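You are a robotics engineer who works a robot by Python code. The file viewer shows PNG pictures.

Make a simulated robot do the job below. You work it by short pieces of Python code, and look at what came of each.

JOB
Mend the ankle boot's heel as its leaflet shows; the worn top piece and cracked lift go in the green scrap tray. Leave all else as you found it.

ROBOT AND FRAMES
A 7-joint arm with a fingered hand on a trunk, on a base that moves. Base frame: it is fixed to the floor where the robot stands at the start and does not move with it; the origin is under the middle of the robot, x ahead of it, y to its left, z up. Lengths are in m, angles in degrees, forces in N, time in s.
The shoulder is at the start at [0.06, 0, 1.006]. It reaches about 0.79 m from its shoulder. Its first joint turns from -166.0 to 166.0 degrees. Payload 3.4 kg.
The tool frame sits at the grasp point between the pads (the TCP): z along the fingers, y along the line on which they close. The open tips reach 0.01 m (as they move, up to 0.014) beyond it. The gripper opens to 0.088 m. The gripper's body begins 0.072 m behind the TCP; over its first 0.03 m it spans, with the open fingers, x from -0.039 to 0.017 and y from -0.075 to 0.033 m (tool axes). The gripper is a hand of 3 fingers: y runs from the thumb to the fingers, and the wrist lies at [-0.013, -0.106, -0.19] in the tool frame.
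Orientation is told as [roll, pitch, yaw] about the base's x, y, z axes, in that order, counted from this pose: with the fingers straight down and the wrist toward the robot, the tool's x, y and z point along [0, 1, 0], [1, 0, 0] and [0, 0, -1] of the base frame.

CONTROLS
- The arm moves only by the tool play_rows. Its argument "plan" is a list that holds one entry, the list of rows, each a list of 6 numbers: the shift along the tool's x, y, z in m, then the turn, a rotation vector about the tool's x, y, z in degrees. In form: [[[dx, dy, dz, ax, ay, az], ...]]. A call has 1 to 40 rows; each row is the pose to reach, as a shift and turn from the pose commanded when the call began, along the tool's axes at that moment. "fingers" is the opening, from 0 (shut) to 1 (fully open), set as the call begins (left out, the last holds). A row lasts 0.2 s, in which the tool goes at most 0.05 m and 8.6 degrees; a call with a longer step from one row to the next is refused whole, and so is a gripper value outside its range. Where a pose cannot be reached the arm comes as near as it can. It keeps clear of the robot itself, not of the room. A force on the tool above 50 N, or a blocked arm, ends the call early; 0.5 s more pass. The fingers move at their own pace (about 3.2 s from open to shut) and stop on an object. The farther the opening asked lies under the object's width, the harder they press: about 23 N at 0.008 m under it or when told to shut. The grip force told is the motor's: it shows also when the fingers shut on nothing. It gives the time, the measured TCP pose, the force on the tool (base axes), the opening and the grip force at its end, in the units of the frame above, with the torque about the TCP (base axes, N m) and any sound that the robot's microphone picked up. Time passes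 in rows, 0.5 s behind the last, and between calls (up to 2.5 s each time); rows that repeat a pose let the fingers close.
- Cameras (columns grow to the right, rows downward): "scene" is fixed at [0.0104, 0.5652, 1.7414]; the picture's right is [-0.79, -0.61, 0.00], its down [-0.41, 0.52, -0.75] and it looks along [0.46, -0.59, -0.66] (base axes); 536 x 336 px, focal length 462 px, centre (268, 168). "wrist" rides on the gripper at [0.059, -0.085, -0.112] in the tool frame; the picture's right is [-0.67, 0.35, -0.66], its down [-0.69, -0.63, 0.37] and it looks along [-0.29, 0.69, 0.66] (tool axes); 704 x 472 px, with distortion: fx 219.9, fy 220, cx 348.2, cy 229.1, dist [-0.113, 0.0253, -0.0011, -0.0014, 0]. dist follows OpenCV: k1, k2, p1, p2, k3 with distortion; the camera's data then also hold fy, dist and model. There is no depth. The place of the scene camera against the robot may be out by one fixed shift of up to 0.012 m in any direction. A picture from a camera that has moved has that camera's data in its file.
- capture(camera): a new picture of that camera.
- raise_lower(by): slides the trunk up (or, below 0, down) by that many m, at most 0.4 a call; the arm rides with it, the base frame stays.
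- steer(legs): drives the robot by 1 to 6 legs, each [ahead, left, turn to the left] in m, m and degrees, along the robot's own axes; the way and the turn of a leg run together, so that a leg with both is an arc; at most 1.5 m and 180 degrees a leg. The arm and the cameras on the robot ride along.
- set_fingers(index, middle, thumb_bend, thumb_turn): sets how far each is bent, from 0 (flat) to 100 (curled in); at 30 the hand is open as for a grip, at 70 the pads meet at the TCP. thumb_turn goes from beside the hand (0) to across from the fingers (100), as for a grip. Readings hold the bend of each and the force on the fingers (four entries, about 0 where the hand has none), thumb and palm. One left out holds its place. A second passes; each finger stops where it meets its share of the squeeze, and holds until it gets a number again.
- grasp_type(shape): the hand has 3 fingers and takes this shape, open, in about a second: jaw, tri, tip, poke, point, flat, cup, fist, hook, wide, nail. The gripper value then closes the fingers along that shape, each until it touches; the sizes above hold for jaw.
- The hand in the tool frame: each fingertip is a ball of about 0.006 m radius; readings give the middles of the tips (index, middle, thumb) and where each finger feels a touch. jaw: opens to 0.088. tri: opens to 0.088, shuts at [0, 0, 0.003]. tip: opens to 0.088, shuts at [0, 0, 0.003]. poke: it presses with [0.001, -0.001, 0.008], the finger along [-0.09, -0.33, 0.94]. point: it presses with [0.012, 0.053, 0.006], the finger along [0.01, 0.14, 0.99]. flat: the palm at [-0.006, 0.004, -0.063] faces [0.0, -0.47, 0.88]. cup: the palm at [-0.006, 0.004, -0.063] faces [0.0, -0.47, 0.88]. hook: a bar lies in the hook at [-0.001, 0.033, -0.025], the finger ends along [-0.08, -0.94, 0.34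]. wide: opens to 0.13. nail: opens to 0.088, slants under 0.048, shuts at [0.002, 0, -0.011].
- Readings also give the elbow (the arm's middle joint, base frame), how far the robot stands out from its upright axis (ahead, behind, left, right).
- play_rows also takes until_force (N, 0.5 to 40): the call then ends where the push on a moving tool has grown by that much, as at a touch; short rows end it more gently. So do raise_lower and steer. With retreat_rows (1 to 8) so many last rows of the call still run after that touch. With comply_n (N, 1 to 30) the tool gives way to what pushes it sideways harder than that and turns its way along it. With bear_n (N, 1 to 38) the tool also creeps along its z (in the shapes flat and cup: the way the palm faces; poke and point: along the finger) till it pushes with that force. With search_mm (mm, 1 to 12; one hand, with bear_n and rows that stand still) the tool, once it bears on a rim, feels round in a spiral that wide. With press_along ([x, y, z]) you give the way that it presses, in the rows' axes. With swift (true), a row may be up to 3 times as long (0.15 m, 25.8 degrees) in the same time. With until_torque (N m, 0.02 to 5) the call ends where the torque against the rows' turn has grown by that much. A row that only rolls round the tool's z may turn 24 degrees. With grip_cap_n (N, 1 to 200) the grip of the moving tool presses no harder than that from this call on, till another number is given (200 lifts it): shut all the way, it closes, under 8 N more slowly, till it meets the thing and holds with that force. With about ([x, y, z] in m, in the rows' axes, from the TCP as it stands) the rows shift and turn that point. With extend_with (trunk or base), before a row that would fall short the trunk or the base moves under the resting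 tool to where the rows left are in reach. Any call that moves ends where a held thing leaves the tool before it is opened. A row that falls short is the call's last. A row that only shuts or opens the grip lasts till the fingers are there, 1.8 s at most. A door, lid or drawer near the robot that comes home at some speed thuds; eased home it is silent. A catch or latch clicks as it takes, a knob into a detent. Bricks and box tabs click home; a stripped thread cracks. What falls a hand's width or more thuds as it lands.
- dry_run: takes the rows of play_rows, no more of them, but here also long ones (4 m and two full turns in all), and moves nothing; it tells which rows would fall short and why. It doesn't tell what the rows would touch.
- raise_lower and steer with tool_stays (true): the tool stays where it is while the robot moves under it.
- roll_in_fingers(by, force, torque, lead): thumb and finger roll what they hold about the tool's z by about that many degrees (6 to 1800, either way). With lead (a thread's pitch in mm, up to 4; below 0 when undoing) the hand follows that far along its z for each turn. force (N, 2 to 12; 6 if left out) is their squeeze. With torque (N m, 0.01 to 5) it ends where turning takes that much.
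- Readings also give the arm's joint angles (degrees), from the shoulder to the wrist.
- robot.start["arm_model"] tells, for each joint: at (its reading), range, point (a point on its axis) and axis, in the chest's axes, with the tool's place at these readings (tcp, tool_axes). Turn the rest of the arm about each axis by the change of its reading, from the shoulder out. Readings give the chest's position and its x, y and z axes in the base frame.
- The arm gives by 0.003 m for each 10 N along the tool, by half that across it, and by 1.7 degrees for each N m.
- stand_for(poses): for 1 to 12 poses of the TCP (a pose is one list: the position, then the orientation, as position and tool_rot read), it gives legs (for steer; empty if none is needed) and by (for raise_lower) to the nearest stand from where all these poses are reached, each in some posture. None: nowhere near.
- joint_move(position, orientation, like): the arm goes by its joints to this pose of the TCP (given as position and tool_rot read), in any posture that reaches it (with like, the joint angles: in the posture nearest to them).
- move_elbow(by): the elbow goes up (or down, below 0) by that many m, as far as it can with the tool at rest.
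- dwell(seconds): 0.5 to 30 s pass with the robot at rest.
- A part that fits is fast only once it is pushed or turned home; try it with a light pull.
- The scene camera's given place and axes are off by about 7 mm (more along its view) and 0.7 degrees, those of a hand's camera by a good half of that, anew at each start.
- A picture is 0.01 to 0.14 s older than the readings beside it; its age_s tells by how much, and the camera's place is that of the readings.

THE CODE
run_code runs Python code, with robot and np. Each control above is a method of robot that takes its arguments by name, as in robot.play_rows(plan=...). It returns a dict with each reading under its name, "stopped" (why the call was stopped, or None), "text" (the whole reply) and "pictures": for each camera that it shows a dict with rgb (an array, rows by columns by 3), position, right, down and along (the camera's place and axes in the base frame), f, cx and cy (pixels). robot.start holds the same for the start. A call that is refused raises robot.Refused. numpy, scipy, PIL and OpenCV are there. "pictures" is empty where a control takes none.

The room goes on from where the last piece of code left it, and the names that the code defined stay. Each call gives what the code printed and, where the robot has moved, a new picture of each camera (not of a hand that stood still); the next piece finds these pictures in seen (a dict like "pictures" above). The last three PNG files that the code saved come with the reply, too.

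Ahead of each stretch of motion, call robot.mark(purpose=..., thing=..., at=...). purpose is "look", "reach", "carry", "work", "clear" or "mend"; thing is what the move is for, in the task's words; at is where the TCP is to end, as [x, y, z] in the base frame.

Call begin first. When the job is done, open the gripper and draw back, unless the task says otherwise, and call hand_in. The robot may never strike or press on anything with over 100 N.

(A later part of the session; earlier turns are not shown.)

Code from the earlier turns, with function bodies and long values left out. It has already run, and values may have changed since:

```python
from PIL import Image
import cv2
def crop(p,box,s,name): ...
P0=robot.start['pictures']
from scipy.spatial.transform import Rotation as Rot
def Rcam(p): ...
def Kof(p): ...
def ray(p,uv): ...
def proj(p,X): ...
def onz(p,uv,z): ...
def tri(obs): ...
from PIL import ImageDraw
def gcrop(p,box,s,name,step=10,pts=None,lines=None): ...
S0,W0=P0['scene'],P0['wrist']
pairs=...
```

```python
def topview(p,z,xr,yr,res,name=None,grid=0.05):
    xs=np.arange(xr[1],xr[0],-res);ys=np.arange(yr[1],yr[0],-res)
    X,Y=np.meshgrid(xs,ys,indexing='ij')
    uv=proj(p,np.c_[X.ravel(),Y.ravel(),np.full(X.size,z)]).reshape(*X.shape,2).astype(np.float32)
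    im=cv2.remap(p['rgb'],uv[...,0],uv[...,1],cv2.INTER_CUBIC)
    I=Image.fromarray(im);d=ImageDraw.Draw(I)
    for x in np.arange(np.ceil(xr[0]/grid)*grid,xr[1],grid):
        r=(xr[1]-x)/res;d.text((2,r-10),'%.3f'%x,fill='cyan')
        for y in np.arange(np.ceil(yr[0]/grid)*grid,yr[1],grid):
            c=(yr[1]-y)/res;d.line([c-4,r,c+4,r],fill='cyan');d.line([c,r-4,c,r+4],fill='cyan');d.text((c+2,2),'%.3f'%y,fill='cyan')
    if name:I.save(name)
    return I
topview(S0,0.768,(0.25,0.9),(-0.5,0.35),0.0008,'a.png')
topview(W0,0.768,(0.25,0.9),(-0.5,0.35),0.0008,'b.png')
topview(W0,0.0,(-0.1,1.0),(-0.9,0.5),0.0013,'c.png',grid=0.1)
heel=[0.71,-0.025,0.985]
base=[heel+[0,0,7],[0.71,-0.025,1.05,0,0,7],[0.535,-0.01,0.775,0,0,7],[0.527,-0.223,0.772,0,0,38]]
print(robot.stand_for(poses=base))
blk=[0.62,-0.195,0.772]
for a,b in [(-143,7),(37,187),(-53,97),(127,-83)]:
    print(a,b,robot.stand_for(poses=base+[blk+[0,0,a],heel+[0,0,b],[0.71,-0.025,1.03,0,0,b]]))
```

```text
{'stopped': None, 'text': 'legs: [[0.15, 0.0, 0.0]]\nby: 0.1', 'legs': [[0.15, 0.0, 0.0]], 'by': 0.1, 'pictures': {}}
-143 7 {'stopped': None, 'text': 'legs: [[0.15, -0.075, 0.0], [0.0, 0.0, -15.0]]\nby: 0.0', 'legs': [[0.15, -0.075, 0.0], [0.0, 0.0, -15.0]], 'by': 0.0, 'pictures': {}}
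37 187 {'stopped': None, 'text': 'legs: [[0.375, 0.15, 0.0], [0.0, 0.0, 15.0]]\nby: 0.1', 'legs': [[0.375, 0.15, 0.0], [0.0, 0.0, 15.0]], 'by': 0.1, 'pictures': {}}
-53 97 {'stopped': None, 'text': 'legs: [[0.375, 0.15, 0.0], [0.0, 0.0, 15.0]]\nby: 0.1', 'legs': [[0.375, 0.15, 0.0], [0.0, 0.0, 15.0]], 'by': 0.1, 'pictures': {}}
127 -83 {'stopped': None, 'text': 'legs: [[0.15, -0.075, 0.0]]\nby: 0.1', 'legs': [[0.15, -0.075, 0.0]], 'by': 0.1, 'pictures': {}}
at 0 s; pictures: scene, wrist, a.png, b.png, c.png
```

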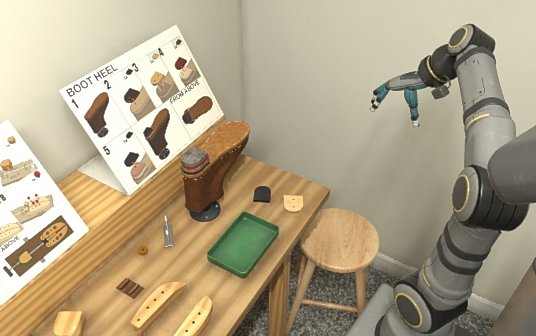

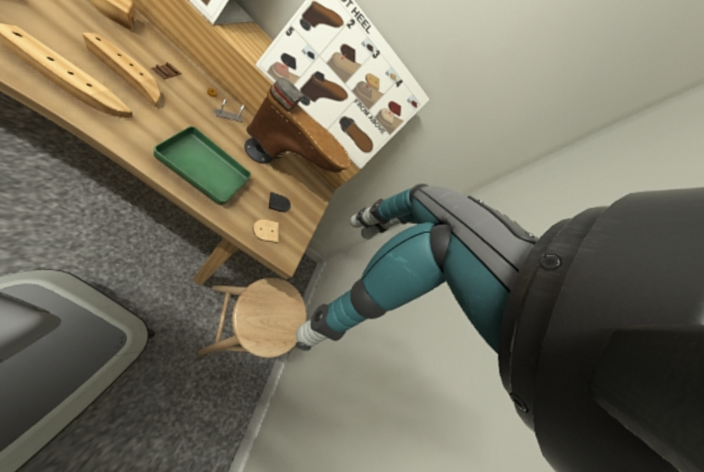

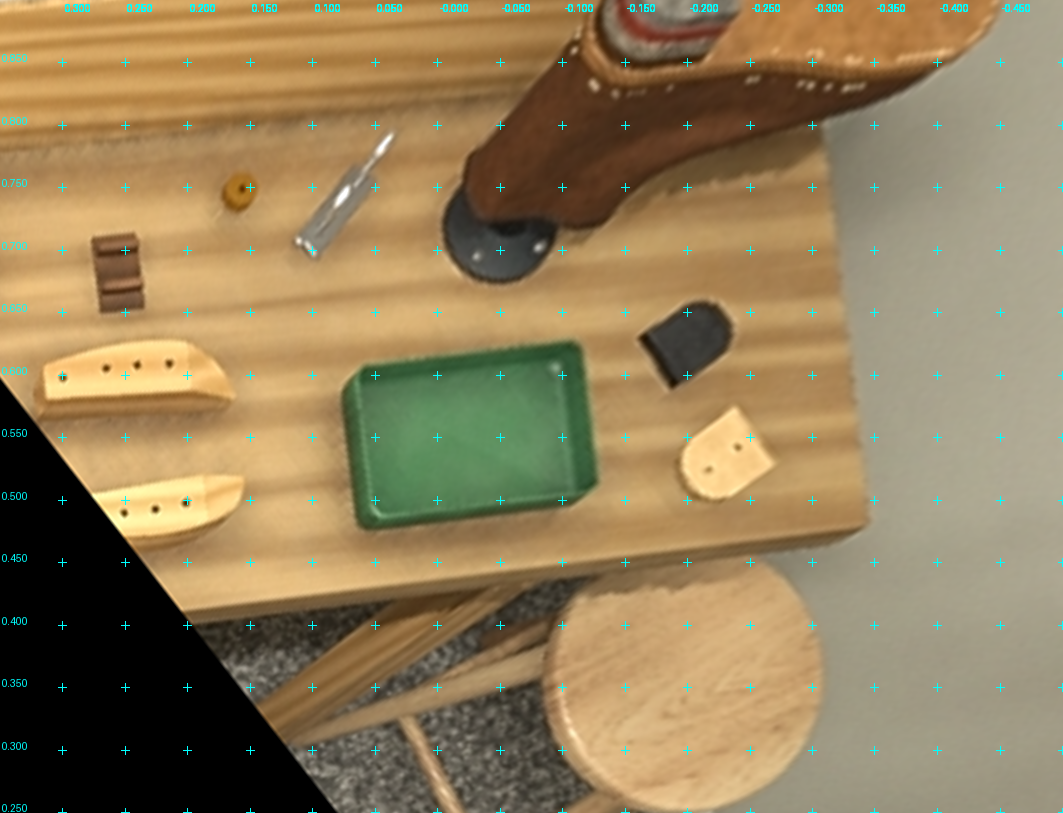

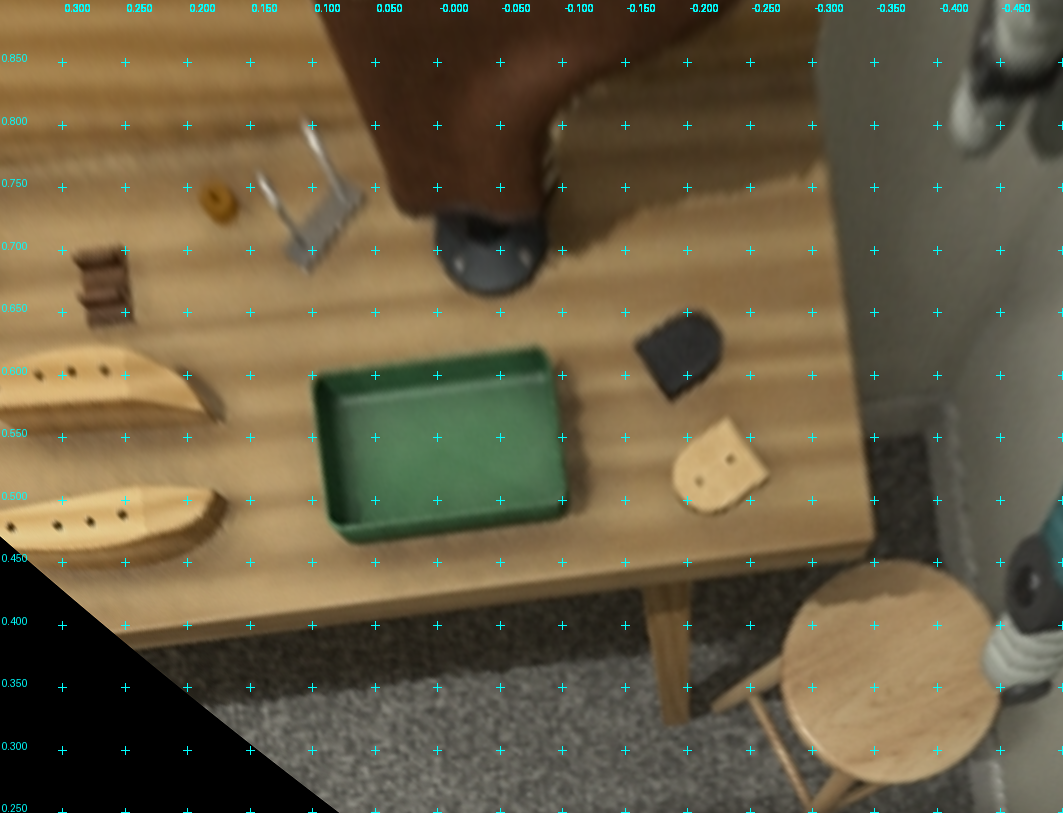

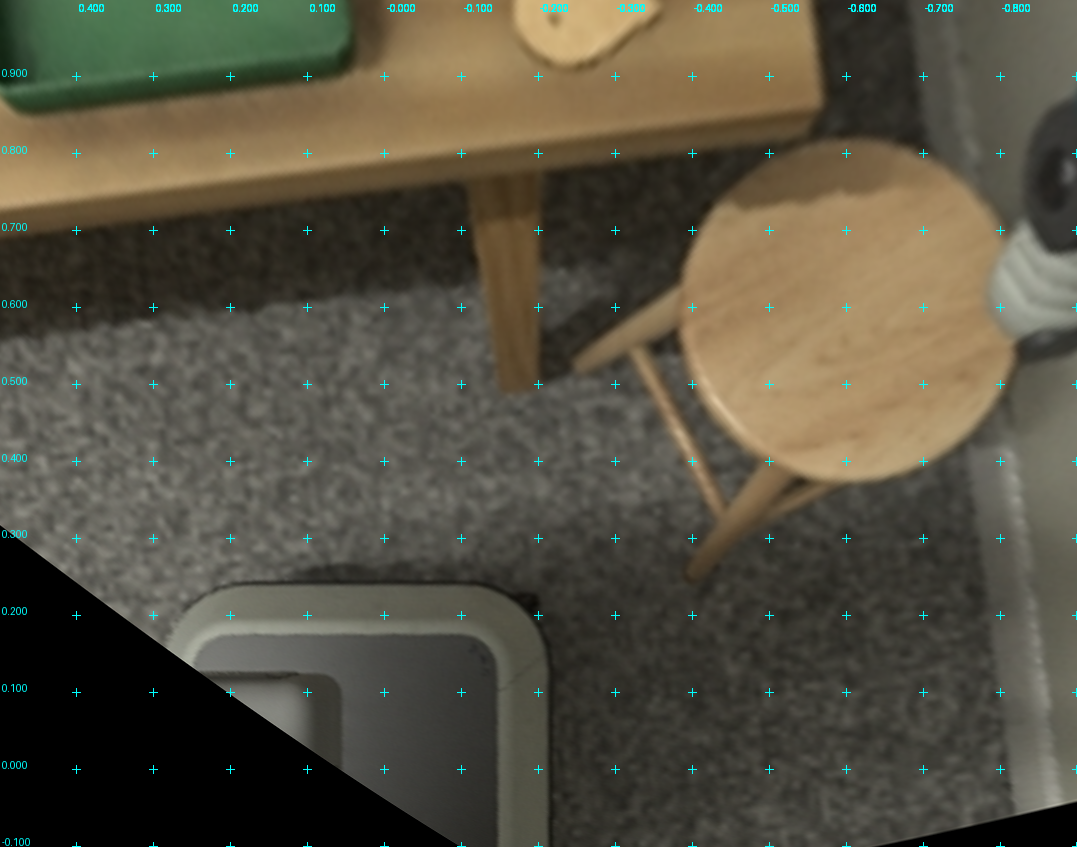

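```python
AM=robot.start['arm_model']
q0=np.array(AM['at']);rng=np.array(AM['range']);PT=np.array(AM['point']);AX=np.array(AM['axis']);AX/=np.linalg.norm(AX,axis=1)[:,None]
R0=np.array([[0,1,0],[1,0,0],[0,0,-1.]]).T
def Rtool(rpy): return Rot.from_euler('xyz',rpy,degrees=True).as_matrix()@R0
def rod(a,t):
    K=np.array([[0,-a[2],a[1]],[a[2],0,-a[0]],[-a[1],a[0],0]]);return np.eye(3)+np.sin(t)*K+(1-np.cos(t))*K@K
def fk(q):
    R=np.eye(3);t=np.zeros(3);pts=[];axs=[]
    for i in range(7):
        p=R@PT[i]+t;a=R@AX[i];pts.append(p);axs.append(a)
        Ri=rod(a,np.radians(q[i]-q0[i]));R=Ri@R;t=Ri@(t-p)+p
    return R@np.array(AM['tcp'])+t,R@np.array(AM['tool_axes']).T,np.array(pts),np.array(axs)
mid=rng.mean(1);half=(rng[:,1]-rng[:,0])/2
def ik(p,R,q,it=60,null=0.3):
    q=np.array(q,float)
    for k in range(it):
        x,Rx,pts,axs=fk(q)
        e=np.r_[p-x,0.3*cv2.Rodrigues(R@Rx.T)[0].ravel()]
        J=np.r_[np.cross(axs,x-pts).T,0.3*axs.T]
        Ji=J.T@np.linalg.inv(J@J.T+1e-4*np.eye(6))
        g=-((q-mid)/half)**5*null*(k<it-5)
        dq=Ji@e+(np.eye(7)-Ji@J)@g
        dq*=min(1,0.3/np.abs(dq).max())
        q=np.clip(q+np.degrees(dq),rng[:,0],rng[:,1])
    return q,np.linalg.norm(e)
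def path(chest,poses,q,verbose=True):
    out=[]
    for i,P in enumerate(poses):
        P=np.array(P,float);prev=np.array(poses[max(i-1,0)],float);em=0
        n=max(1,int(abs(P[5]-prev[5])/10),int(np.linalg.norm(P[:3]-prev[:3])/0.05))
        for s in np.linspace(0,1,n+1)[1:]:
            Q=prev+(P-prev)*s
            q,e=ik(Q[:3]-chest,Rtool(Q[3:]),q,it=25 if i else 80);em=max(em,e)
        if verbose:print('  ',P,np.round(q),round(em,4),'elbow',fk(q)[2][3]+chest)
    return q
for chest in [np.array([0.17,-0.02,1.10]),np.array([0.17,-0.02,1.005])]:
  print(chest)
  q=path(chest,[[0.46,-0.28,chest[2]+0.165,0,0,0],[0.71,-0.025,1.05,0,0,7],heel+[0,0,7],[0.535,-0.01,0.775,0,0,7],[0.527,-0.223,0.772,0,0,38],heel+[0,0,7]],q0)
  for a,b in [(-143,7),(-53,97),(127,-83)]:
    print(a,b)
    path(chest,[heel+[0,0,7],[0.58,-0.2,1.0,0,0,a*.7],blk+[0,0,a],[0.58,-0.2,1.0,0,0,(a+b)/2],[0.71,-0.025,1.02,0,0,b],heel+[0,0,b]],q)
```

```text
[ 0.17 -0.02  1.1 ]
   [ 0.46  -0.28   1.265  0.     0.     0.   ] [ 12. -11. -45.  87.  23.  81. -57.] 0.0 elbow [ 0.1989 -0.0384  1.3604]
   [ 0.71  -0.025  1.05   0.     0.     7.   ] [ -8.  11. -14. 106.  21.  28. -27.] 0.0 elbow [ 0.3155 -0.0167  1.3489]
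   [ 0.71  -0.025  0.985  0.     0.     7.   ] [ -3.  18.  -8. 110.  31.  18. -38.] 0.0 elbow [ 0.3419 -0.0195  1.3383]
   [ 0.535 -0.01   0.775  0.     0.     7.   ] [ 57.  56.  42. 145.  11. -42. -57.] 0.0 elbow [ 0.3754 -0.2017  1.2235]
   [ 0.527 -0.223  0.772  0.     0.    38.   ] [100.  71.  52. 111. -32.  27. -78.] 0.0 elbow [ 0.2135 -0.2747  1.1632]
   [ 0.71  -0.025  0.985  0.     0.     7.   ] [ 29.  19.  28. 110.  -5.  16.  -9.] 0.0 elbow [ 0.3389 -0.0625  1.3359]
-143 7
   [ 0.71  -0.025  0.985  0.     0.     7.   ] [ 29.  19.  28. 110.  -5.  16.  -9.] 0.0 elbow [ 0.3389 -0.0623  1.3359]
   [   0.58   -0.2     1.      0.      0.   -100.1 ] [-24.  16. -39. 113. -33.  56. 105.] 0.0 elbow [0.3301 0.0002 1.3426]
   [   0.62    -0.195    0.772    0.       0.    -143.   ] [-19.  80. -50.  75.  26.  68. 119.] 0.0 elbow [0.4852 0.04   1.1255]
   [  0.58  -0.2    1.     0.     0.   -68.  ] [-63.  24. -87. 126.  -8.  27.  56.] 0.0 elbow [0.3097 0.0606 1.3374]
   [ 0.71  -0.025  1.02   0.     0.     7.   ] [-15.  15. -21. 108.  30.  24. -36.] 0.0 elbow [ 0.3275 -0.008   1.3442]
   [ 0.71  -0.025  0.985  0.     0.     7.   ] [-10.  18. -17. 110.  38.  19. -43.] 0.0 elbow [ 0.3428 -0.0098  1.3376]
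-53 97
   [ 0.71  -0.025  0.985  0.     0.     7.   ] [ 29.  19.  28. 110.  -5.  16.  -9.] 0.0 elbow [ 0.3389 -0.0623  1.3359]
   [  0.58  -0.2    1.     0.     0.   -37.1 ] [ 30.  -2.   4. 132. -25.  15.  33.] 0.0 elbow [ 0.2539 -0.0307  1.3617]
   [  0.62   -0.195   0.772   0.      0.    -53.   ] [  59.   61.   43.  117. -128.   52.  129.] 0.0 elbow [ 0.3732 -0.2156  1.2031]
   [ 0.58 -0.2   1.    0.    0.   22.  ] [113.  57.  92. 118. -42.  43. -29.] 0.0 elbow [ 0.1794 -0.2336  1.2447]
   [ 0.71  -0.025  1.02   0.     0.    97.   ] [ 42.  59.  62.  61. -13.  84. -92.] 0.0 elbow [ 0.424  -0.1522  1.2197]
   [ 0.71  -0.025  0.985  0.     0.    97.   ] [ 42.  61.  59.  64. -12.  80. -94.] 0.0 elbow [ 0.4264 -0.1555  1.2119]
127 -83
   [ 0.71  -0.025  0.985  0.     0.     7.   ] [ 29.  19.  28. 110.  -5.  16.  -9.] 0.0 elbow [ 0.3389 -0.0623  1.3359]
   [ 0.58 -0.2   1.    0.    0.   88.9 ] [  80.   51.   64.   85.  -10.   83. -108.] 0.0 elbow [ 0.2963 -0.223   1.2539]
   [  0.62   -0.195   0.772   0.      0.    127.   ] [  50.   87.   50.   51.  -34.   90. -141.] 0.0 elbow [ 0.4182 -0.2041  1.0924]
   [ 0.58 -0.2   1.    0.    0.   22.  ] [102.  21.  66. 118.  22.  37. -78.] 0.0 elbow [ 0.2404 -0.1297  1.3389]
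   [  0.71   -0.025   1.02    0.      0.    -83.   ] [ -4.  32.  11.  82. -44.  77. 112.] 0.0 elbow [ 0.3972 -0.0017  1.3027]
   [  0.71   -0.025   0.985   0.      0.    -83.   ] [-12.  35.   1.  84. -40.  70. 112.] 0.0 elbow [0.403  0.0163 1.2952]
[ 0.17  -0.02   1.005]
   [ 0.46 -0.28  1.17  0.    0.    0.  ] [ 12. -11. -45.  87.  23.  81. -57.] 0.0 elbow [ 0.1989 -0.0384  1.2654]
   [ 0.71  -0.025  1.05   0.     0.     7.   ] [ -7.   7. -12.  93.  12.  44. -18.] 0.0 elbow [ 0.296  -0.0199  1.2597]
   [ 0.71  -0.025  0.985  0.     0.     7.   ] [ -6.   9. -12. 102.  17.  33. -23.] 0.0 elbow [ 0.3065 -0.0192  1.2568]
   [ 0.535 -0.01   0.775  0.     0.     7.   ] [ -72.   37.  -73.  147.  132.   40. -119.] 0.0657 elbow [0.3115 0.1266 1.2077]
   [ 0.527 -0.223  0.772  0.     0.    38.   ] [  14.   40.  -41.  117.   77.   65. -144.] 0.0208 elbow [ 0.4064 -0.0879  1.1885]
   [ 0.71  -0.025  0.985  0.     0.     7.   ] [-20.  10. -27. 102.  22.  34. -27.] 0.0 elbow [ 0.3076 -0.0087  1.2562]
-143 7
   [ 0.71  -0.025  0.985  0.     0.     7.   ] [-20.  10. -27. 102.  22.  34. -27.] 0.0 elbow [ 0.3076 -0.0089  1.2562]
   [   0.58   -0.2     1.      0.      0.   -100.1 ] [-30.   7. -45. 104. -34.  71.  97.] 0.0 elbow [ 0.2928 -0.0121  1.2604]
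   [   0.62    -0.195    0.772    0.       0.    -143.   ] [-23.  67. -56.  81.  21.  74. 114.] 0.0 elbow [0.4695 0.0522 1.0875]
   [  0.58  -0.2    1.     0.     0.   -68.  ] [ -81.   24. -110.  117.   -2.   44.   44.] 0.0 elbow [0.2778 0.0709 1.2471]
   [ 0.71  -0.025  1.02   0.     0.     7.   ] [-47.  13. -59.  98.  30.  42. -31.] 0.0 elbow [0.3045 0.0164 1.2547]
   [ 0.71  -0.025  0.985  0.     0.     7.   ] [-44.  15. -55. 102.  34.  36. -35.] 0.0 elbow [0.3115 0.0182 1.2523]
-53 97
   [ 0.71  -0.025  0.985  0.     0.     7.   ] [-20.  10. -27. 102.  22.  34. -27.] 0.0 elbow [ 0.3076 -0.0089  1.2562]
   [  0.58  -0.2    1.     0.     0.   -37.1 ] [-12. -14. -34. 122. -27.  36.  31.] 0.0 elbow [ 0.2016 -0.0459  1.2651]
   [  0.62   -0.195   0.772   0.      0.    -53.   ] [-25.  38. -45. 124. -43.  -0.  89.] 0.0 elbow [0.4039 0.0328 1.1956]
   [ 0.58 -0.2   1.    0.    0.   22.  ] [118.  42. 100. 109. -19.  52. -39.] 0.0 elbow [ 0.1812 -0.1863  1.2028]
   [ 0.71  -0.025  1.02   0.     0.    97.   ] [ 34.  54.  58.  44.  -6.  99. -89.] 0.0 elbow [ 0.4299 -0.1194  1.145 ]
   [ 0.71  -0.025  0.985  0.     0.    97.   ] [ 37.  54.  57.  52.  -5.  92. -92.] 0.0 elbow [ 0.4244 -0.1298  1.145 ]
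127 -83
   [ 0.71  -0.025  0.985  0.     0.     7.   ] [-20.  10. -27. 102.  22.  34. -27.] 0.0 elbow [ 0.3076 -0.0089  1.2562]
   [ 0.58 -0.2   1.    0.    0.   88.9 ] [  59.   30.   29.   75.   18.   98. -120.] 0.0 elbow [ 0.3252 -0.1435  1.2172]
   [  0.62   -0.195   0.772   0.      0.    127.   ] [  55.   74.   54.   60.  -30.   95. -137.] 0.0 elbow [ 0.4019 -0.2129  1.0562]
   [ 0.58 -0.2   1.    0.    0.   22.  ] [ 91.   2.  50. 109.  37.  58. -81.] 0.0 elbow [ 0.2566 -0.0535  1.2646]
   [  0.71   -0.025   1.02    0.      0.    -83.   ] [125. -54.  97.  70.  19.  82.  68.] 0.0 elbow [0.3816 0.133  1.156 ]
   [  0.71   -0.025   0.985   0.      0.    -83.   ] [124. -55.  99.  75.  20.  77.  70.] 0.0 elbow [0.3796 0.1418 1.1487]
at 0 s; pictures: none, as the robot has not moved
```

```python
def rows_to(p0,Rr0,poses):
    rows=[]
    for p,R in poses:
        rows.append(list(map(float,np.r_[Rr0.T@(np.array(p)-p0),Rot.from_matrix(Rr0.T@R).as_rotvec(degrees=True)])))
    return rows
p_s=np.array(robot.start['position']);R_s=Rtool([0,0,0])
for sh in [np.array([0.15,0,0.1]),np.array([0.17,-0.02,0.1])]:
    tour=[[0.71,-0.025,1.05,0,0,7],heel+[0,0,7],[0.58,-0.01,1.0,0,0,7],[0.55,-0.01,0.775,0,0,7],[0.55,-0.01,0.85,0,0,7],[0.527,-0.223,0.772,0,0,38],[0.6,-0.1,1.02,0,0,20],heel+[0,0,7],[0.58,-0.2,1.0,0,0,-40],blk+[0,0,-53],[0.58,-0.2,1.0,0,0,-40],[0.62,-0.1,1.04,0,0,30],[0.71,-0.025,1.02,0,0,97],heel+[0,0,97]]
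    r=robot.dry_run(plan=[rows_to(p_s,R_s,[(np.array(t[:3])-sh,Rtool(t[3:])) for t in tour])])
    print(sh,r['text'])
for yaw in [60,80,97]:
    print(yaw,robot.stand_for(poses=[heel+[0,0,yaw],[0.71,-0.025,1.02,0,0,yaw]])['text'])
for k,(a,b) in {'leaf TL':((58.5,90.7),(None)),'leaf BR':((224.5,116),(360.5,169)),'leaf BL':((128.5,195),(255.7,64.5)),'leaf TR':((176,24.3),(429.3,99.3)),'toe':((247,124),(349,167))}.items():
    if b: print(k,tri([(S0,a),(W0,b)]))
```

```text
[0.15 0.   0.1 ] every row is in reach
fingertips at the last pose, as now bent (base frame): [[0.55, 0.022, 0.883], [0.564, 0.025, 0.882], [0.567, -0.075, 0.884]]
[ 0.17 -0.02  0.1 ] would fall short: row 5 (row 5: joint 4 at its end (1 is at the shoulder); short by 0.011 m and 0.0 degrees; another posture of the arm reaches the last pose; with extend_with the robot looks for a place from which the rows are in reach)
fingertips at the last pose, as now bent (base frame): [[0.53, 0.042, 0.883], [0.544, 0.045, 0.882], [0.547, -0.055, 0.884]]
60 legs: [[0.225, 0.0, 0.0]]
by: 0.1
80 legs: [[0.225, 0.0, 0.0]]
by: 0.1
97 legs: [[0.225, -0.075, 0.0]]
by: 0.1
leaf BR (array([ 0.856 , -0.3003,  0.8989]), [0.0009703644924147559, 0.0009703644924148332])
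leaf BL (array([0.803, 0.123, 0.907]), [0.003006474658894094, 0.0030064746588940676])
leaf TR (array([ 1.0033, -0.28  ,  1.1676]), [0.0002342162837663514, 0.00023421628376643562])
toe (array([ 0.7254, -0.2567,  0.952 ]), [0.0016999101969608075, 0.0016999101969606767])
at 0 s; pictures: scene, wrist
```

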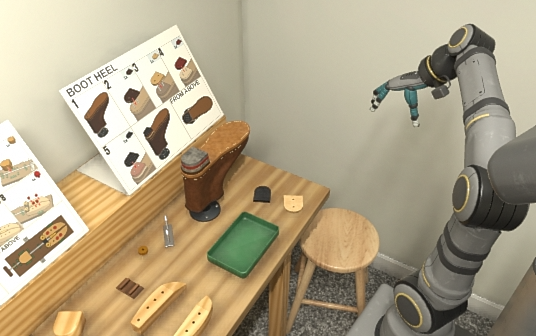

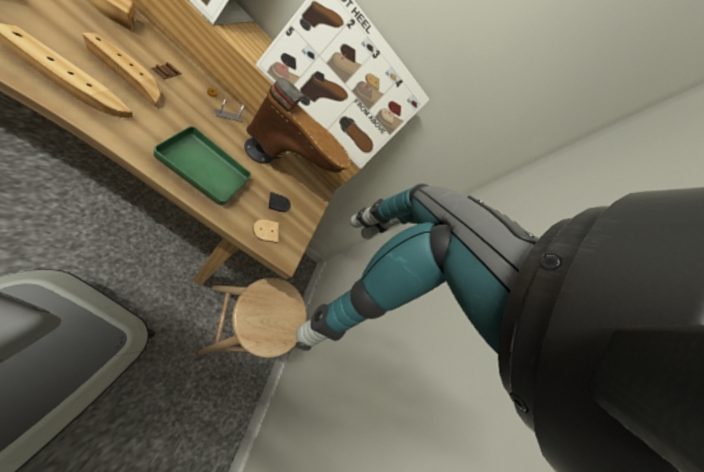

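```python
LOG=[];PIC={'w0':W0,'s0':S0}
def show(r):
    global last
    last=r;LOG.append({k:v for k,v in r.items() if k!='pictures'})
    print(r['text'])
    return r
def snap(name,scene=False):
    r=robot.capture(camera='wrist');p=r['pictures']['wrist'];p['r']={k:v for k,v in last.items() if k!='pictures'};PIC[name]=p
    if scene: PIC['s'+name]=robot.capture(camera='scene')['pictures']['scene']
    return p
W0['r']={k:v for k,v in robot.start.items() if k!='pictures'}
robot.mark(purpose='reach',thing='worn top piece',at=[0.441,-0.26,1.271])
show(robot.steer(legs=[[0.15,0,0]]));snap('w1',True)
show(robot.raise_lower(by=0.1));snap('w2',True)
print(robot.capture(camera='wrist')['text'])
```

```text
t: 1.5
position: [0.4422, -0.2603, 1.1698]
tool_rot: [0.0, -0.1, 0.1]
force: [0.4, 0.4, 1.0]
ft_torque: [0.02, -0.02, -0.06]
grip_width: 0.0876
grip_force: 0.0
shape: jaw
bend: [30.0, 30.0, 30.0, 97.0]
finger forces: [0.0, 0.0, 0.1, 0.1, 0.0, 0.1]
fingertips: [[0.0045, 0.0492, 0.0019], [-0.0085, 0.0495, 0.0024], [-0.0004, -0.0505, 0.0016]]
joint angles: [22.2, -9.1, -36.9, 86.2, 26.2, 81.6, -58.9]
elbow: [0.1906, -0.0137, 1.2696]
trunk travel left (down, up): [-0.479, 0.111]
robot x, y, heading: [0.1514, 0.0004, 0.2]
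stands out: [0.355, 0.261, 0.24, 0.321]
chest position: [0.1486, 0.0001, 1.006]
chest axes: [[1.0, 0.0019, 0.0014], [-0.0019, 1.0, -0.0002], [-0.0014, 0.0002, 1.0]]
t: 3.2
position: [0.4428, -0.2588, 1.2702]
tool_rot: [0.0, -0.1, 0.1]
force: [0.4, -0.1, -0.9]
ft_torque: [-0.03, 0.01, 0.0]
grip_width: 0.0876
grip_force: 0.1
shape: jaw
bend: [30.0, 30.0, 30.0, 97.0]
finger forces: [0.0, 0.0, 0.0, 0.0, 0.0, 0.0]
fingertips: [[0.0045, 0.0492, 0.0019], [-0.0085, 0.0495, 0.0024], [-0.0004, -0.0505, 0.0016]]
joint angles: [22.3, -9.0, -36.7, 86.3, 26.2, 81.6, -59.0]
elbow: [0.1903, -0.0122, 1.3638]
trunk travel left (down, up): [-0.579, 0.011]
robot x, y, heading: [0.1513, 0.0004, 0.2]
stands out: [0.356, 0.261, 0.24, 0.321]
chest position: [0.1487, 0.0015, 1.1059]
chest axes: [[1.0, 0.0019, 0.0008], [-0.0019, 1.0, -0.0002], [-0.0008, 0.0002, 1.0]]
taken
at 3 s; pictures: scene, wrist
```

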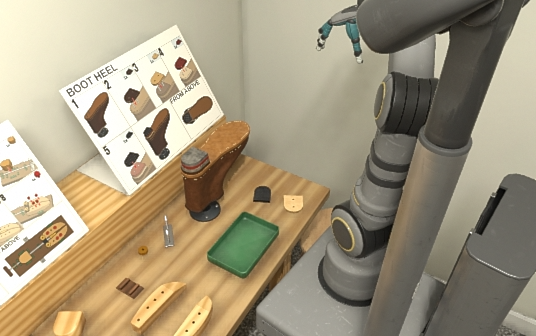

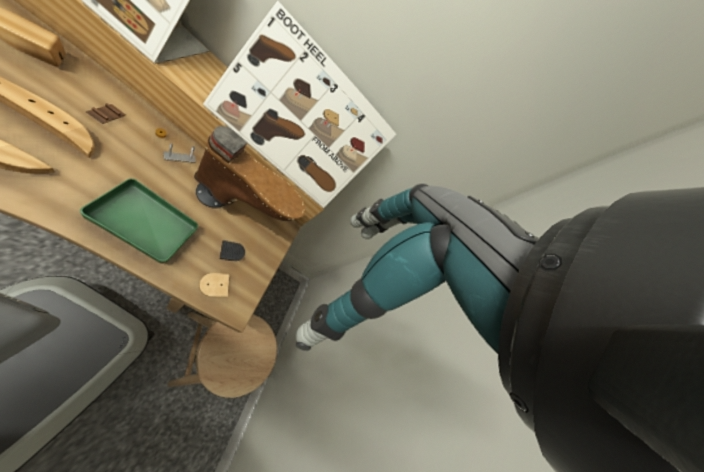

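```python
from scipy.ndimage import gaussian_filter1d
def cur(): return np.array(last['position']),np.array(last['tool_rot'],float)
def plan_path(wps,vmax=0.04,wmax=7.5,smooth=0.5,start=None):
    p,e=cur() if start is None else (np.array(start[:3]),np.array(start[3:]))
    W=[np.r_[p,e]]+[np.array(w if len(w)==6 else list(w[:3])+[0,0,w[3]],float) for w in wps]
    W=np.array(W);d=np.diff(W,axis=0)
    L=np.maximum(np.linalg.norm(d[:,:3],axis=1)/vmax,np.linalg.norm(d[:,3:],axis=1)/wmax)+1e-9
    s=np.r_[0,np.cumsum(L)];T=s[-1]
    ss=np.linspace(0,T,400);F=np.array([np.interp(ss,s,W[:,i]) for i in range(6)]).T
    if smooth and len(W)>2:
        ext=np.r_[2*F[0]-F[:0:-1],F,2*F[-1]-F[-2::-1]]
        F=gaussian_filter1d(ext,smooth/T*400,axis=0)[399:799]
    n=max(2,int(np.ceil(T+1.4)));v=np.ones(n);v[0]=v[-1]=0.4
    if n>4:v[1]=v[-2]=0.9
    u=np.cumsum(v)/v.sum()*T
    Q=np.array([np.interp(u,ss,F[:,i]) for i in range(6)]).T
    return Q,rows_to(p,Rtool(e),[(q[:3],Rtool(q[3:])) for q in Q])
def brief(r):
    global last
    last=r;LOG.append({k:v for k,v in r.items() if k!='pictures'})
    skip=('trunk','robot x','stands','chest','shape','elbow')
    print(' | '.join(l for l in r['text'].split('\n') if not l.startswith(skip)))
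    return r
def move(wps,vmax=0.04,wmax=7.5,smooth=0.5,check=True,**kw):
    Q,rows=plan_path(wps,vmax,wmax,smooth)
    if check:
        t=robot.dry_run(plan=[rows])['text']
        if not t.startswith('every row'): raise RuntimeError(t)
    return brief(robot.play_rows(plan=[rows],**kw))
robot.mark(purpose='reach',thing='worn top piece',at=[0.708,-0.025,1.03])
move([[0.66,-0.06,1.09,6],[0.708,-0.025,1.03,7]],fingers=0.8)
p=snap('h1',True)
gcrop(p,(180,130,420,370),4.5,'a.png')
```

```text
t: 7.1 | position: [0.7091, -0.0229, 1.0313] | tool_rot: [-0.2, 0.1, 6.9] | force: [0.4, -0.2, 0.0] | ft_torque: [0.01, 0.01, 0.0] | grip_width: 0.0698 | grip_force: 0.1 | bend: [38.0, 38.0, 38.0, 98.0] | finger forces: [0.0, 0.0, 0.0, 0.0, 0.0, 0.1] | fingertips: [[0.0045, 0.0403, 0.0028], [-0.0094, 0.0408, 0.0025], [-0.0002, -0.0415, 0.0023]] | joint angles: [1.9, 17.7, -6.0, 101.8, 23.0, 26.3, -31.5] | joints allow a turn about the tool's z of: [130.0, -100.0]
at 7 s; pictures: scene, wrist, a.png
```

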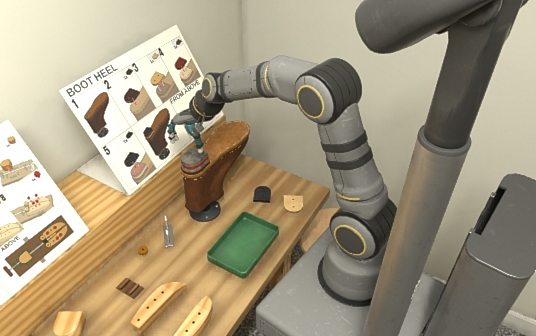

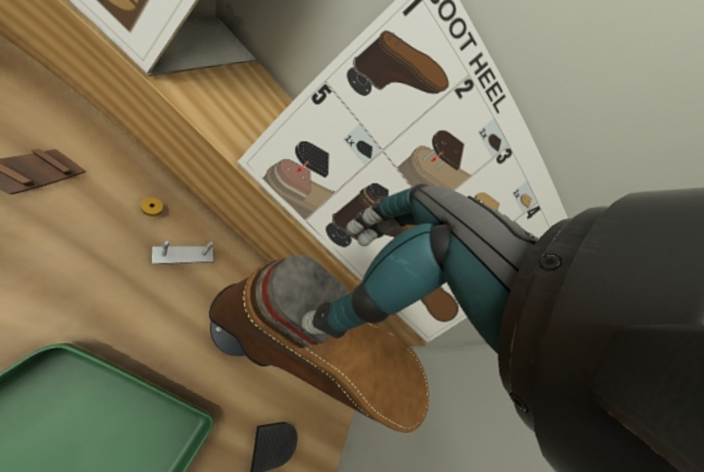

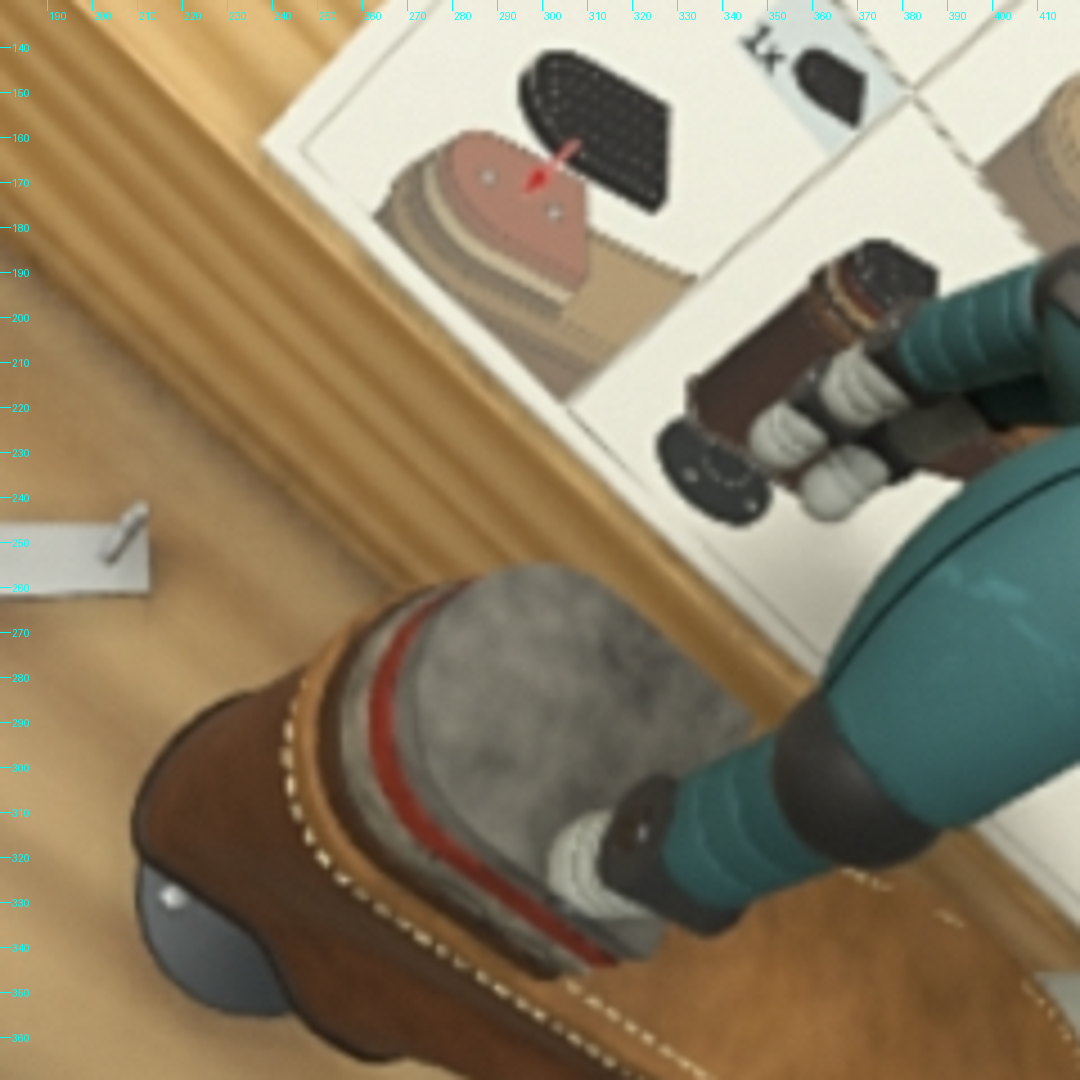

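```python
for k in ['w0','w1','w2','h1']:
    p=PIC[k];R=Rtool(p['r']['tool_rot']);t=np.array(p['r']['position'])
    print(k,R.T@(p['position']-t),Rot.from_matrix(R.T@Rcam(p)).as_rotvec(degrees=True))
def tipsw(p):
    R=Rtool(p['r']['tool_rot']);t=np.array(p['r']['position']);return np.array(p['r']['fingertips'])@R.T+t
def sphere_outline(p,c,r=0.006,n=40):
    v=c-p['position'];d=np.linalg.norm(v);v/=d;a=np.cross(v,p['down']);a/=np.linalg.norm(a);b=np.cross(v,a)
    th=np.linspace(0,2*np.pi,n);rr=r*np.sqrt(1-(r/d)**2)
    return proj(p,c-v*r*r/d+rr*(np.outer(np.cos(th),a)+np.outer(np.sin(th),b)))
p=PIC['h1']
L=[sphere_outline(p,c) for c in tipsw(p)]
gcrop(p,(335,195,395,255),14,'a.png',lines=L)
gcrop(p,(285,290,345,350),14,'b.png',lines=L)
crop(p,(230,0,570,250),3.5,'c.png')
```

```text
w0 [ 0.058  -0.0852 -0.1119] [-41.6803  46.7923 130.7256]
w1 [ 0.0606 -0.0858 -0.1142] [-41.5873  46.8047 130.7264]
w2 [ 0.0567 -0.0853 -0.1118] [-41.5017  46.8754 130.7643]
h1 [ 0.058  -0.0861 -0.1123] [-41.7382  46.8765 130.8069]
at 7 s; pictures: a.png, b.png, c.png
```

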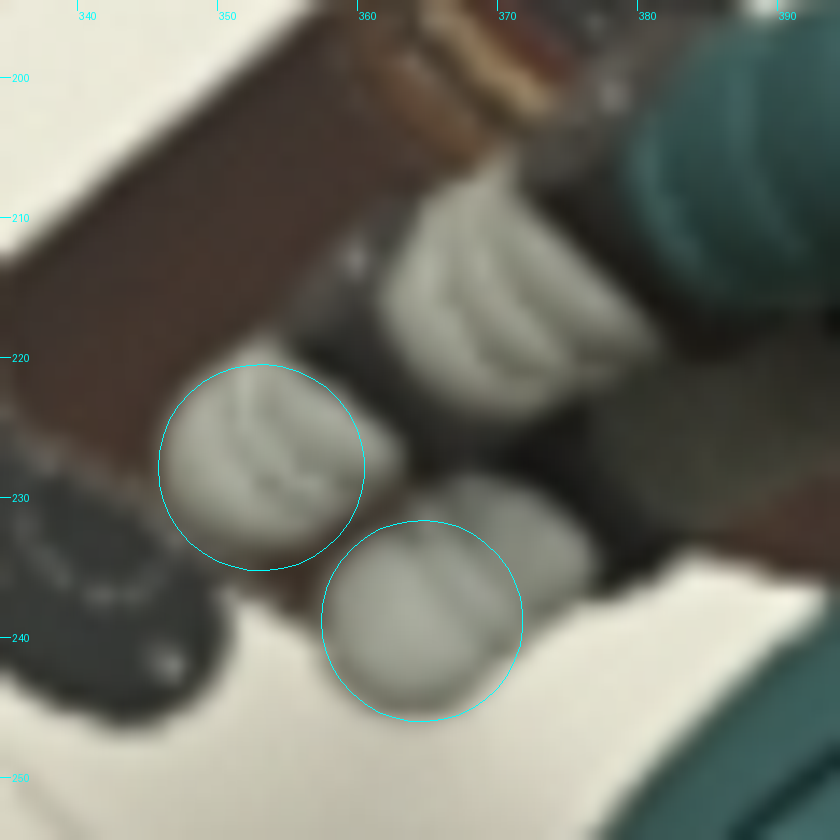

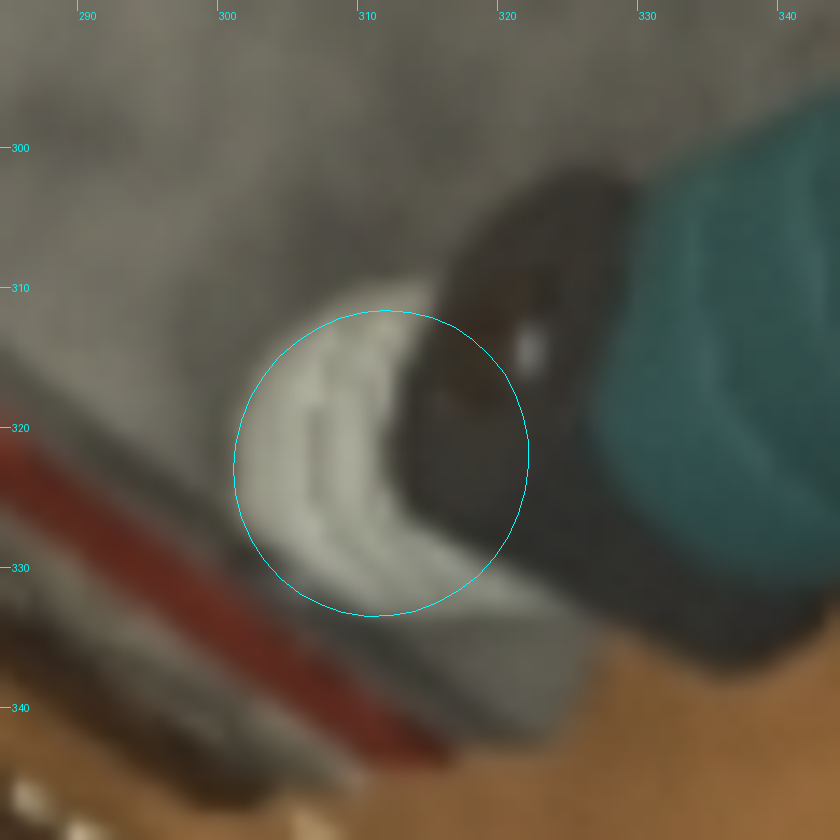

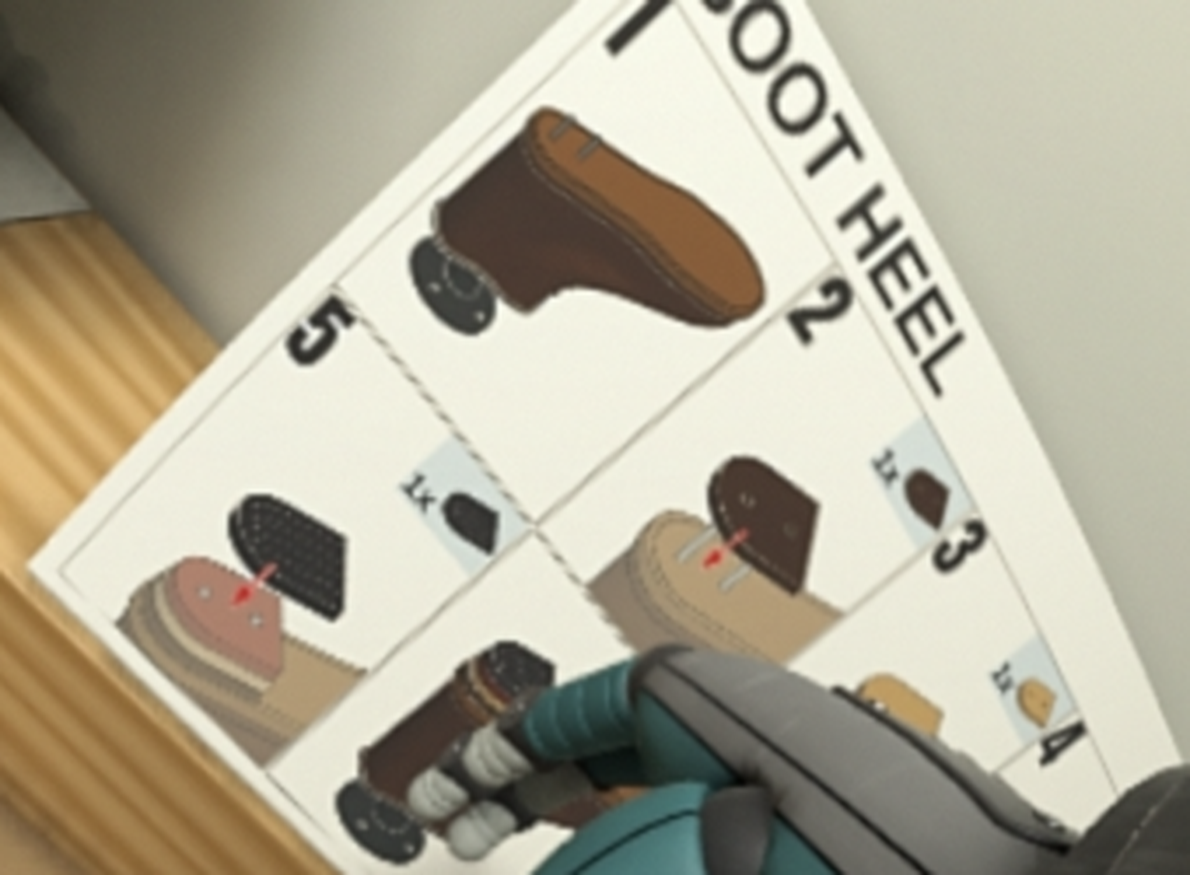

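```python
for k in ['w0','w1','w2','h1']:
    p=PIC[k];r=p['r']
    x,Rx,_,_=fk(r['joint angles'])
    print(k,'cam',p['position'],Rot.from_matrix(Rcam(p)@Rcam(W0).T).as_rotvec(degrees=True),'tcp',r['position'],r['tool_rot'],'fk',x,Rot.from_matrix(Rx@R0.T).as_rotvec(degrees=True),r['chest position'])
for i in range(2):
    q=robot.capture(camera='wrist')['pictures']['wrist'];print(q['position'],np.abs(q['rgb'].astype(float)-PIC['h1']['rgb']).mean())
print(seen['wrist']['position'])
p=PIC['w1']
Image.fromarray(p['rgb']).crop((0,0,440,400)).resize((1100,1000),Image.BICUBIC).save('a.png')
```

```text
w0 cam [ 0.2061 -0.2017  1.2827] [0. 0. 0.] tcp [0.2913, -0.2597, 1.1708] [0.0, 0.0, 0.0] fk [ 0.2932 -0.2608  0.1648] [ 0.0859 -0.0029 -0.1051] [-0.0006, 0.0002, 1.0052]
w1 cam [ 0.3561 -0.1999  1.2839] [ 0.0578 -0.0818  0.1394] tcp [0.4422, -0.2603, 1.1698] [0.0, -0.1, 0.1] fk [ 0.2934 -0.2611  0.1649] [ 0.0175 -0.0545 -0.1567] [0.1486, 0.0001, 1.006]
w2 cam [ 0.3572 -0.2022  1.3819] [ 0.1453 -0.1066  0.1426] tcp [0.4428, -0.2588, 1.2702] [0.0, -0.1, 0.1] fk [ 0.2941 -0.2606  0.1638] [0.0511 0.1018 0.03  ] [0.1487, 0.0015, 1.1059]
h1 cam [0.6168 0.0247 1.1435] [-0.1738  0.0146  6.8041] tcp [0.7091, -0.0229, 1.0313] [-0.2, 0.1, 6.9] fk [ 0.5595 -0.0248 -0.0752] [-0.1383  0.218   6.8468] [0.1491, 0.0008, 1.1062]
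[0.6168 0.0247 1.1435] 8.584350523240884
[0.6168 0.0247 1.1435] 1.5432727031972264
[0.6168 0.0247 1.1435]
at 7 s; pictures: a.png
```

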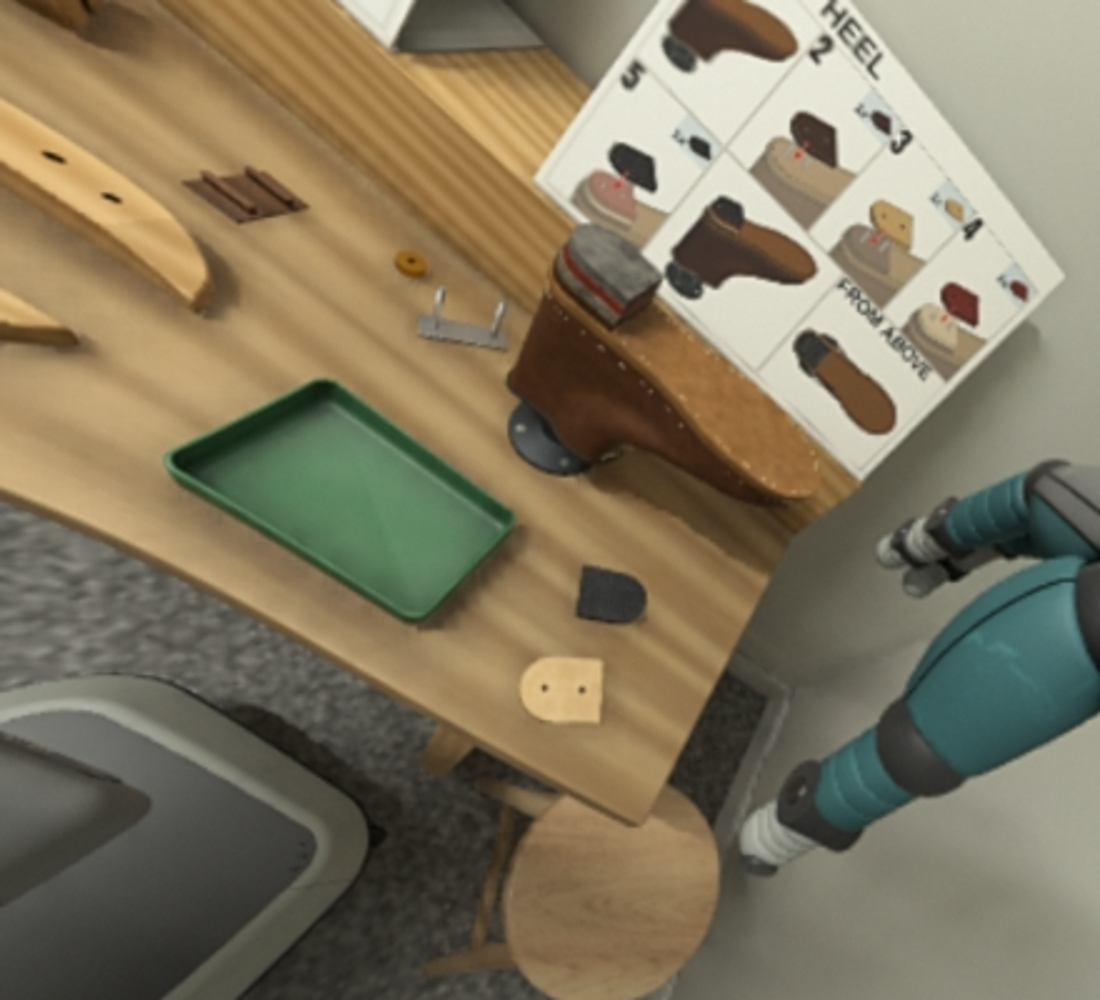

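```python
def montage(items,name,cols=3):
    ims=[]
    for it in items:
        k,(u,v),hw=it[:3];p=PIC[k];box=(int(u-hw),int(v-hw),int(u+hw),int(v+hw))
        gcrop(p,box,400/(2*hw),'_t.bmp',step=5 if hw<=15 else 10,**(it[3] if len(it)>3 else {}));im=Image.open('_t.bmp').copy();ImageDraw.Draw(im).text((350,385),k,fill='yellow');ims.append(im)
    rows=(len(ims)+cols-1)//cols;M=Image.new('RGB',(400*cols,400*rows))
    for i,im in enumerate(ims):M.paste(im,(400*(i%cols),400*(i//cols)))
    M.save(name)
def rectify(p,o,a,b,na,nb,res):
    I,J=np.meshgrid(np.arange(na),np.arange(nb))
    X=o+I.reshape(-1,1)*res*a+J.reshape(-1,1)*res*b
    uv=proj(p,X).reshape(nb,na,2).astype(np.float32)
    return cv2.remap(p['rgb'],uv[...,0],uv[...,1],cv2.INTER_CUBIC)
print(tri([(PIC['w0'],(255.7,64.5)),(PIC['w1'],(213,71.5)),(PIC['h1'],(237.3,161.8))]))
print(tri([(PIC['w0'],(360.5,169)),(PIC['w1'],(343,191.5)),(PIC['h1'],(427,342))]))
print(tri([(PIC['w0'],(429.3,99.3)),(PIC['w1'],(425.5,109)),(PIC['w2'],(396.5,134)),(S0,(176,24.3))]))
BL=tri([(PIC['w0'],(255.7,64.5)),(PIC['w1'],(213,71.5)),(PIC['h1'],(237.3,161.8))])[0]
BR=tri([(PIC['w0'],(360.5,169)),(PIC['w1'],(343,191.5)),(PIC['h1'],(427,342))])[0]
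TR=np.array([1.0033,-0.28,1.1676])
la=(BR-BL)/np.linalg.norm(BR-BL);lb=BR-TR;lb-=la*(la@lb);Hh=np.linalg.norm(lb);lb/=Hh
LEAF=(BL-lb*(Hh+0.01)-la*0.01,la,lb,450,330,0.001)
ims=[rectify(PIC[k],*LEAF) for k in ['w0','w1','w2','h1','s0','sh1']]
Image.fromarray(np.vstack([np.hstack(ims[:3]),np.hstack(ims[3:])])).save('a.png')
p=PIC['sh1'];L=[sphere_outline(p,c) for c in tipsw(PIC['h1'])]
montage([('sh1',(188,148),25,dict(lines=L)),('s0',(395,112),30,dict(lines=[sphere_outline(S0,c) for c in tipsw(PIC['w0'])])),('sw1',(338,80),30,dict(lines=[sphere_outline(S0,c) for c in tipsw(PIC['w1'])])),('w1',(242,110),25),('w2',(227,143),25),('h1',(275,446),28)],'b.png')
```

```text
(array([0.7905, 0.1191, 0.9126]), [0.0014905748478493631, 0.002166999353609381, 0.001240104696580779])
(array([ 0.8397, -0.295 ,  0.9117]), [0.003523484725137055, 0.003668224973978465, 0.0022239479842150398])
(array([ 1.0015, -0.2786,  1.169 ]), [0.0017514068408393908, 0.004106417622657747, 0.00269449617632419, 0.0001781961653434743])
at 7 s; pictures: a.png, b.png
```

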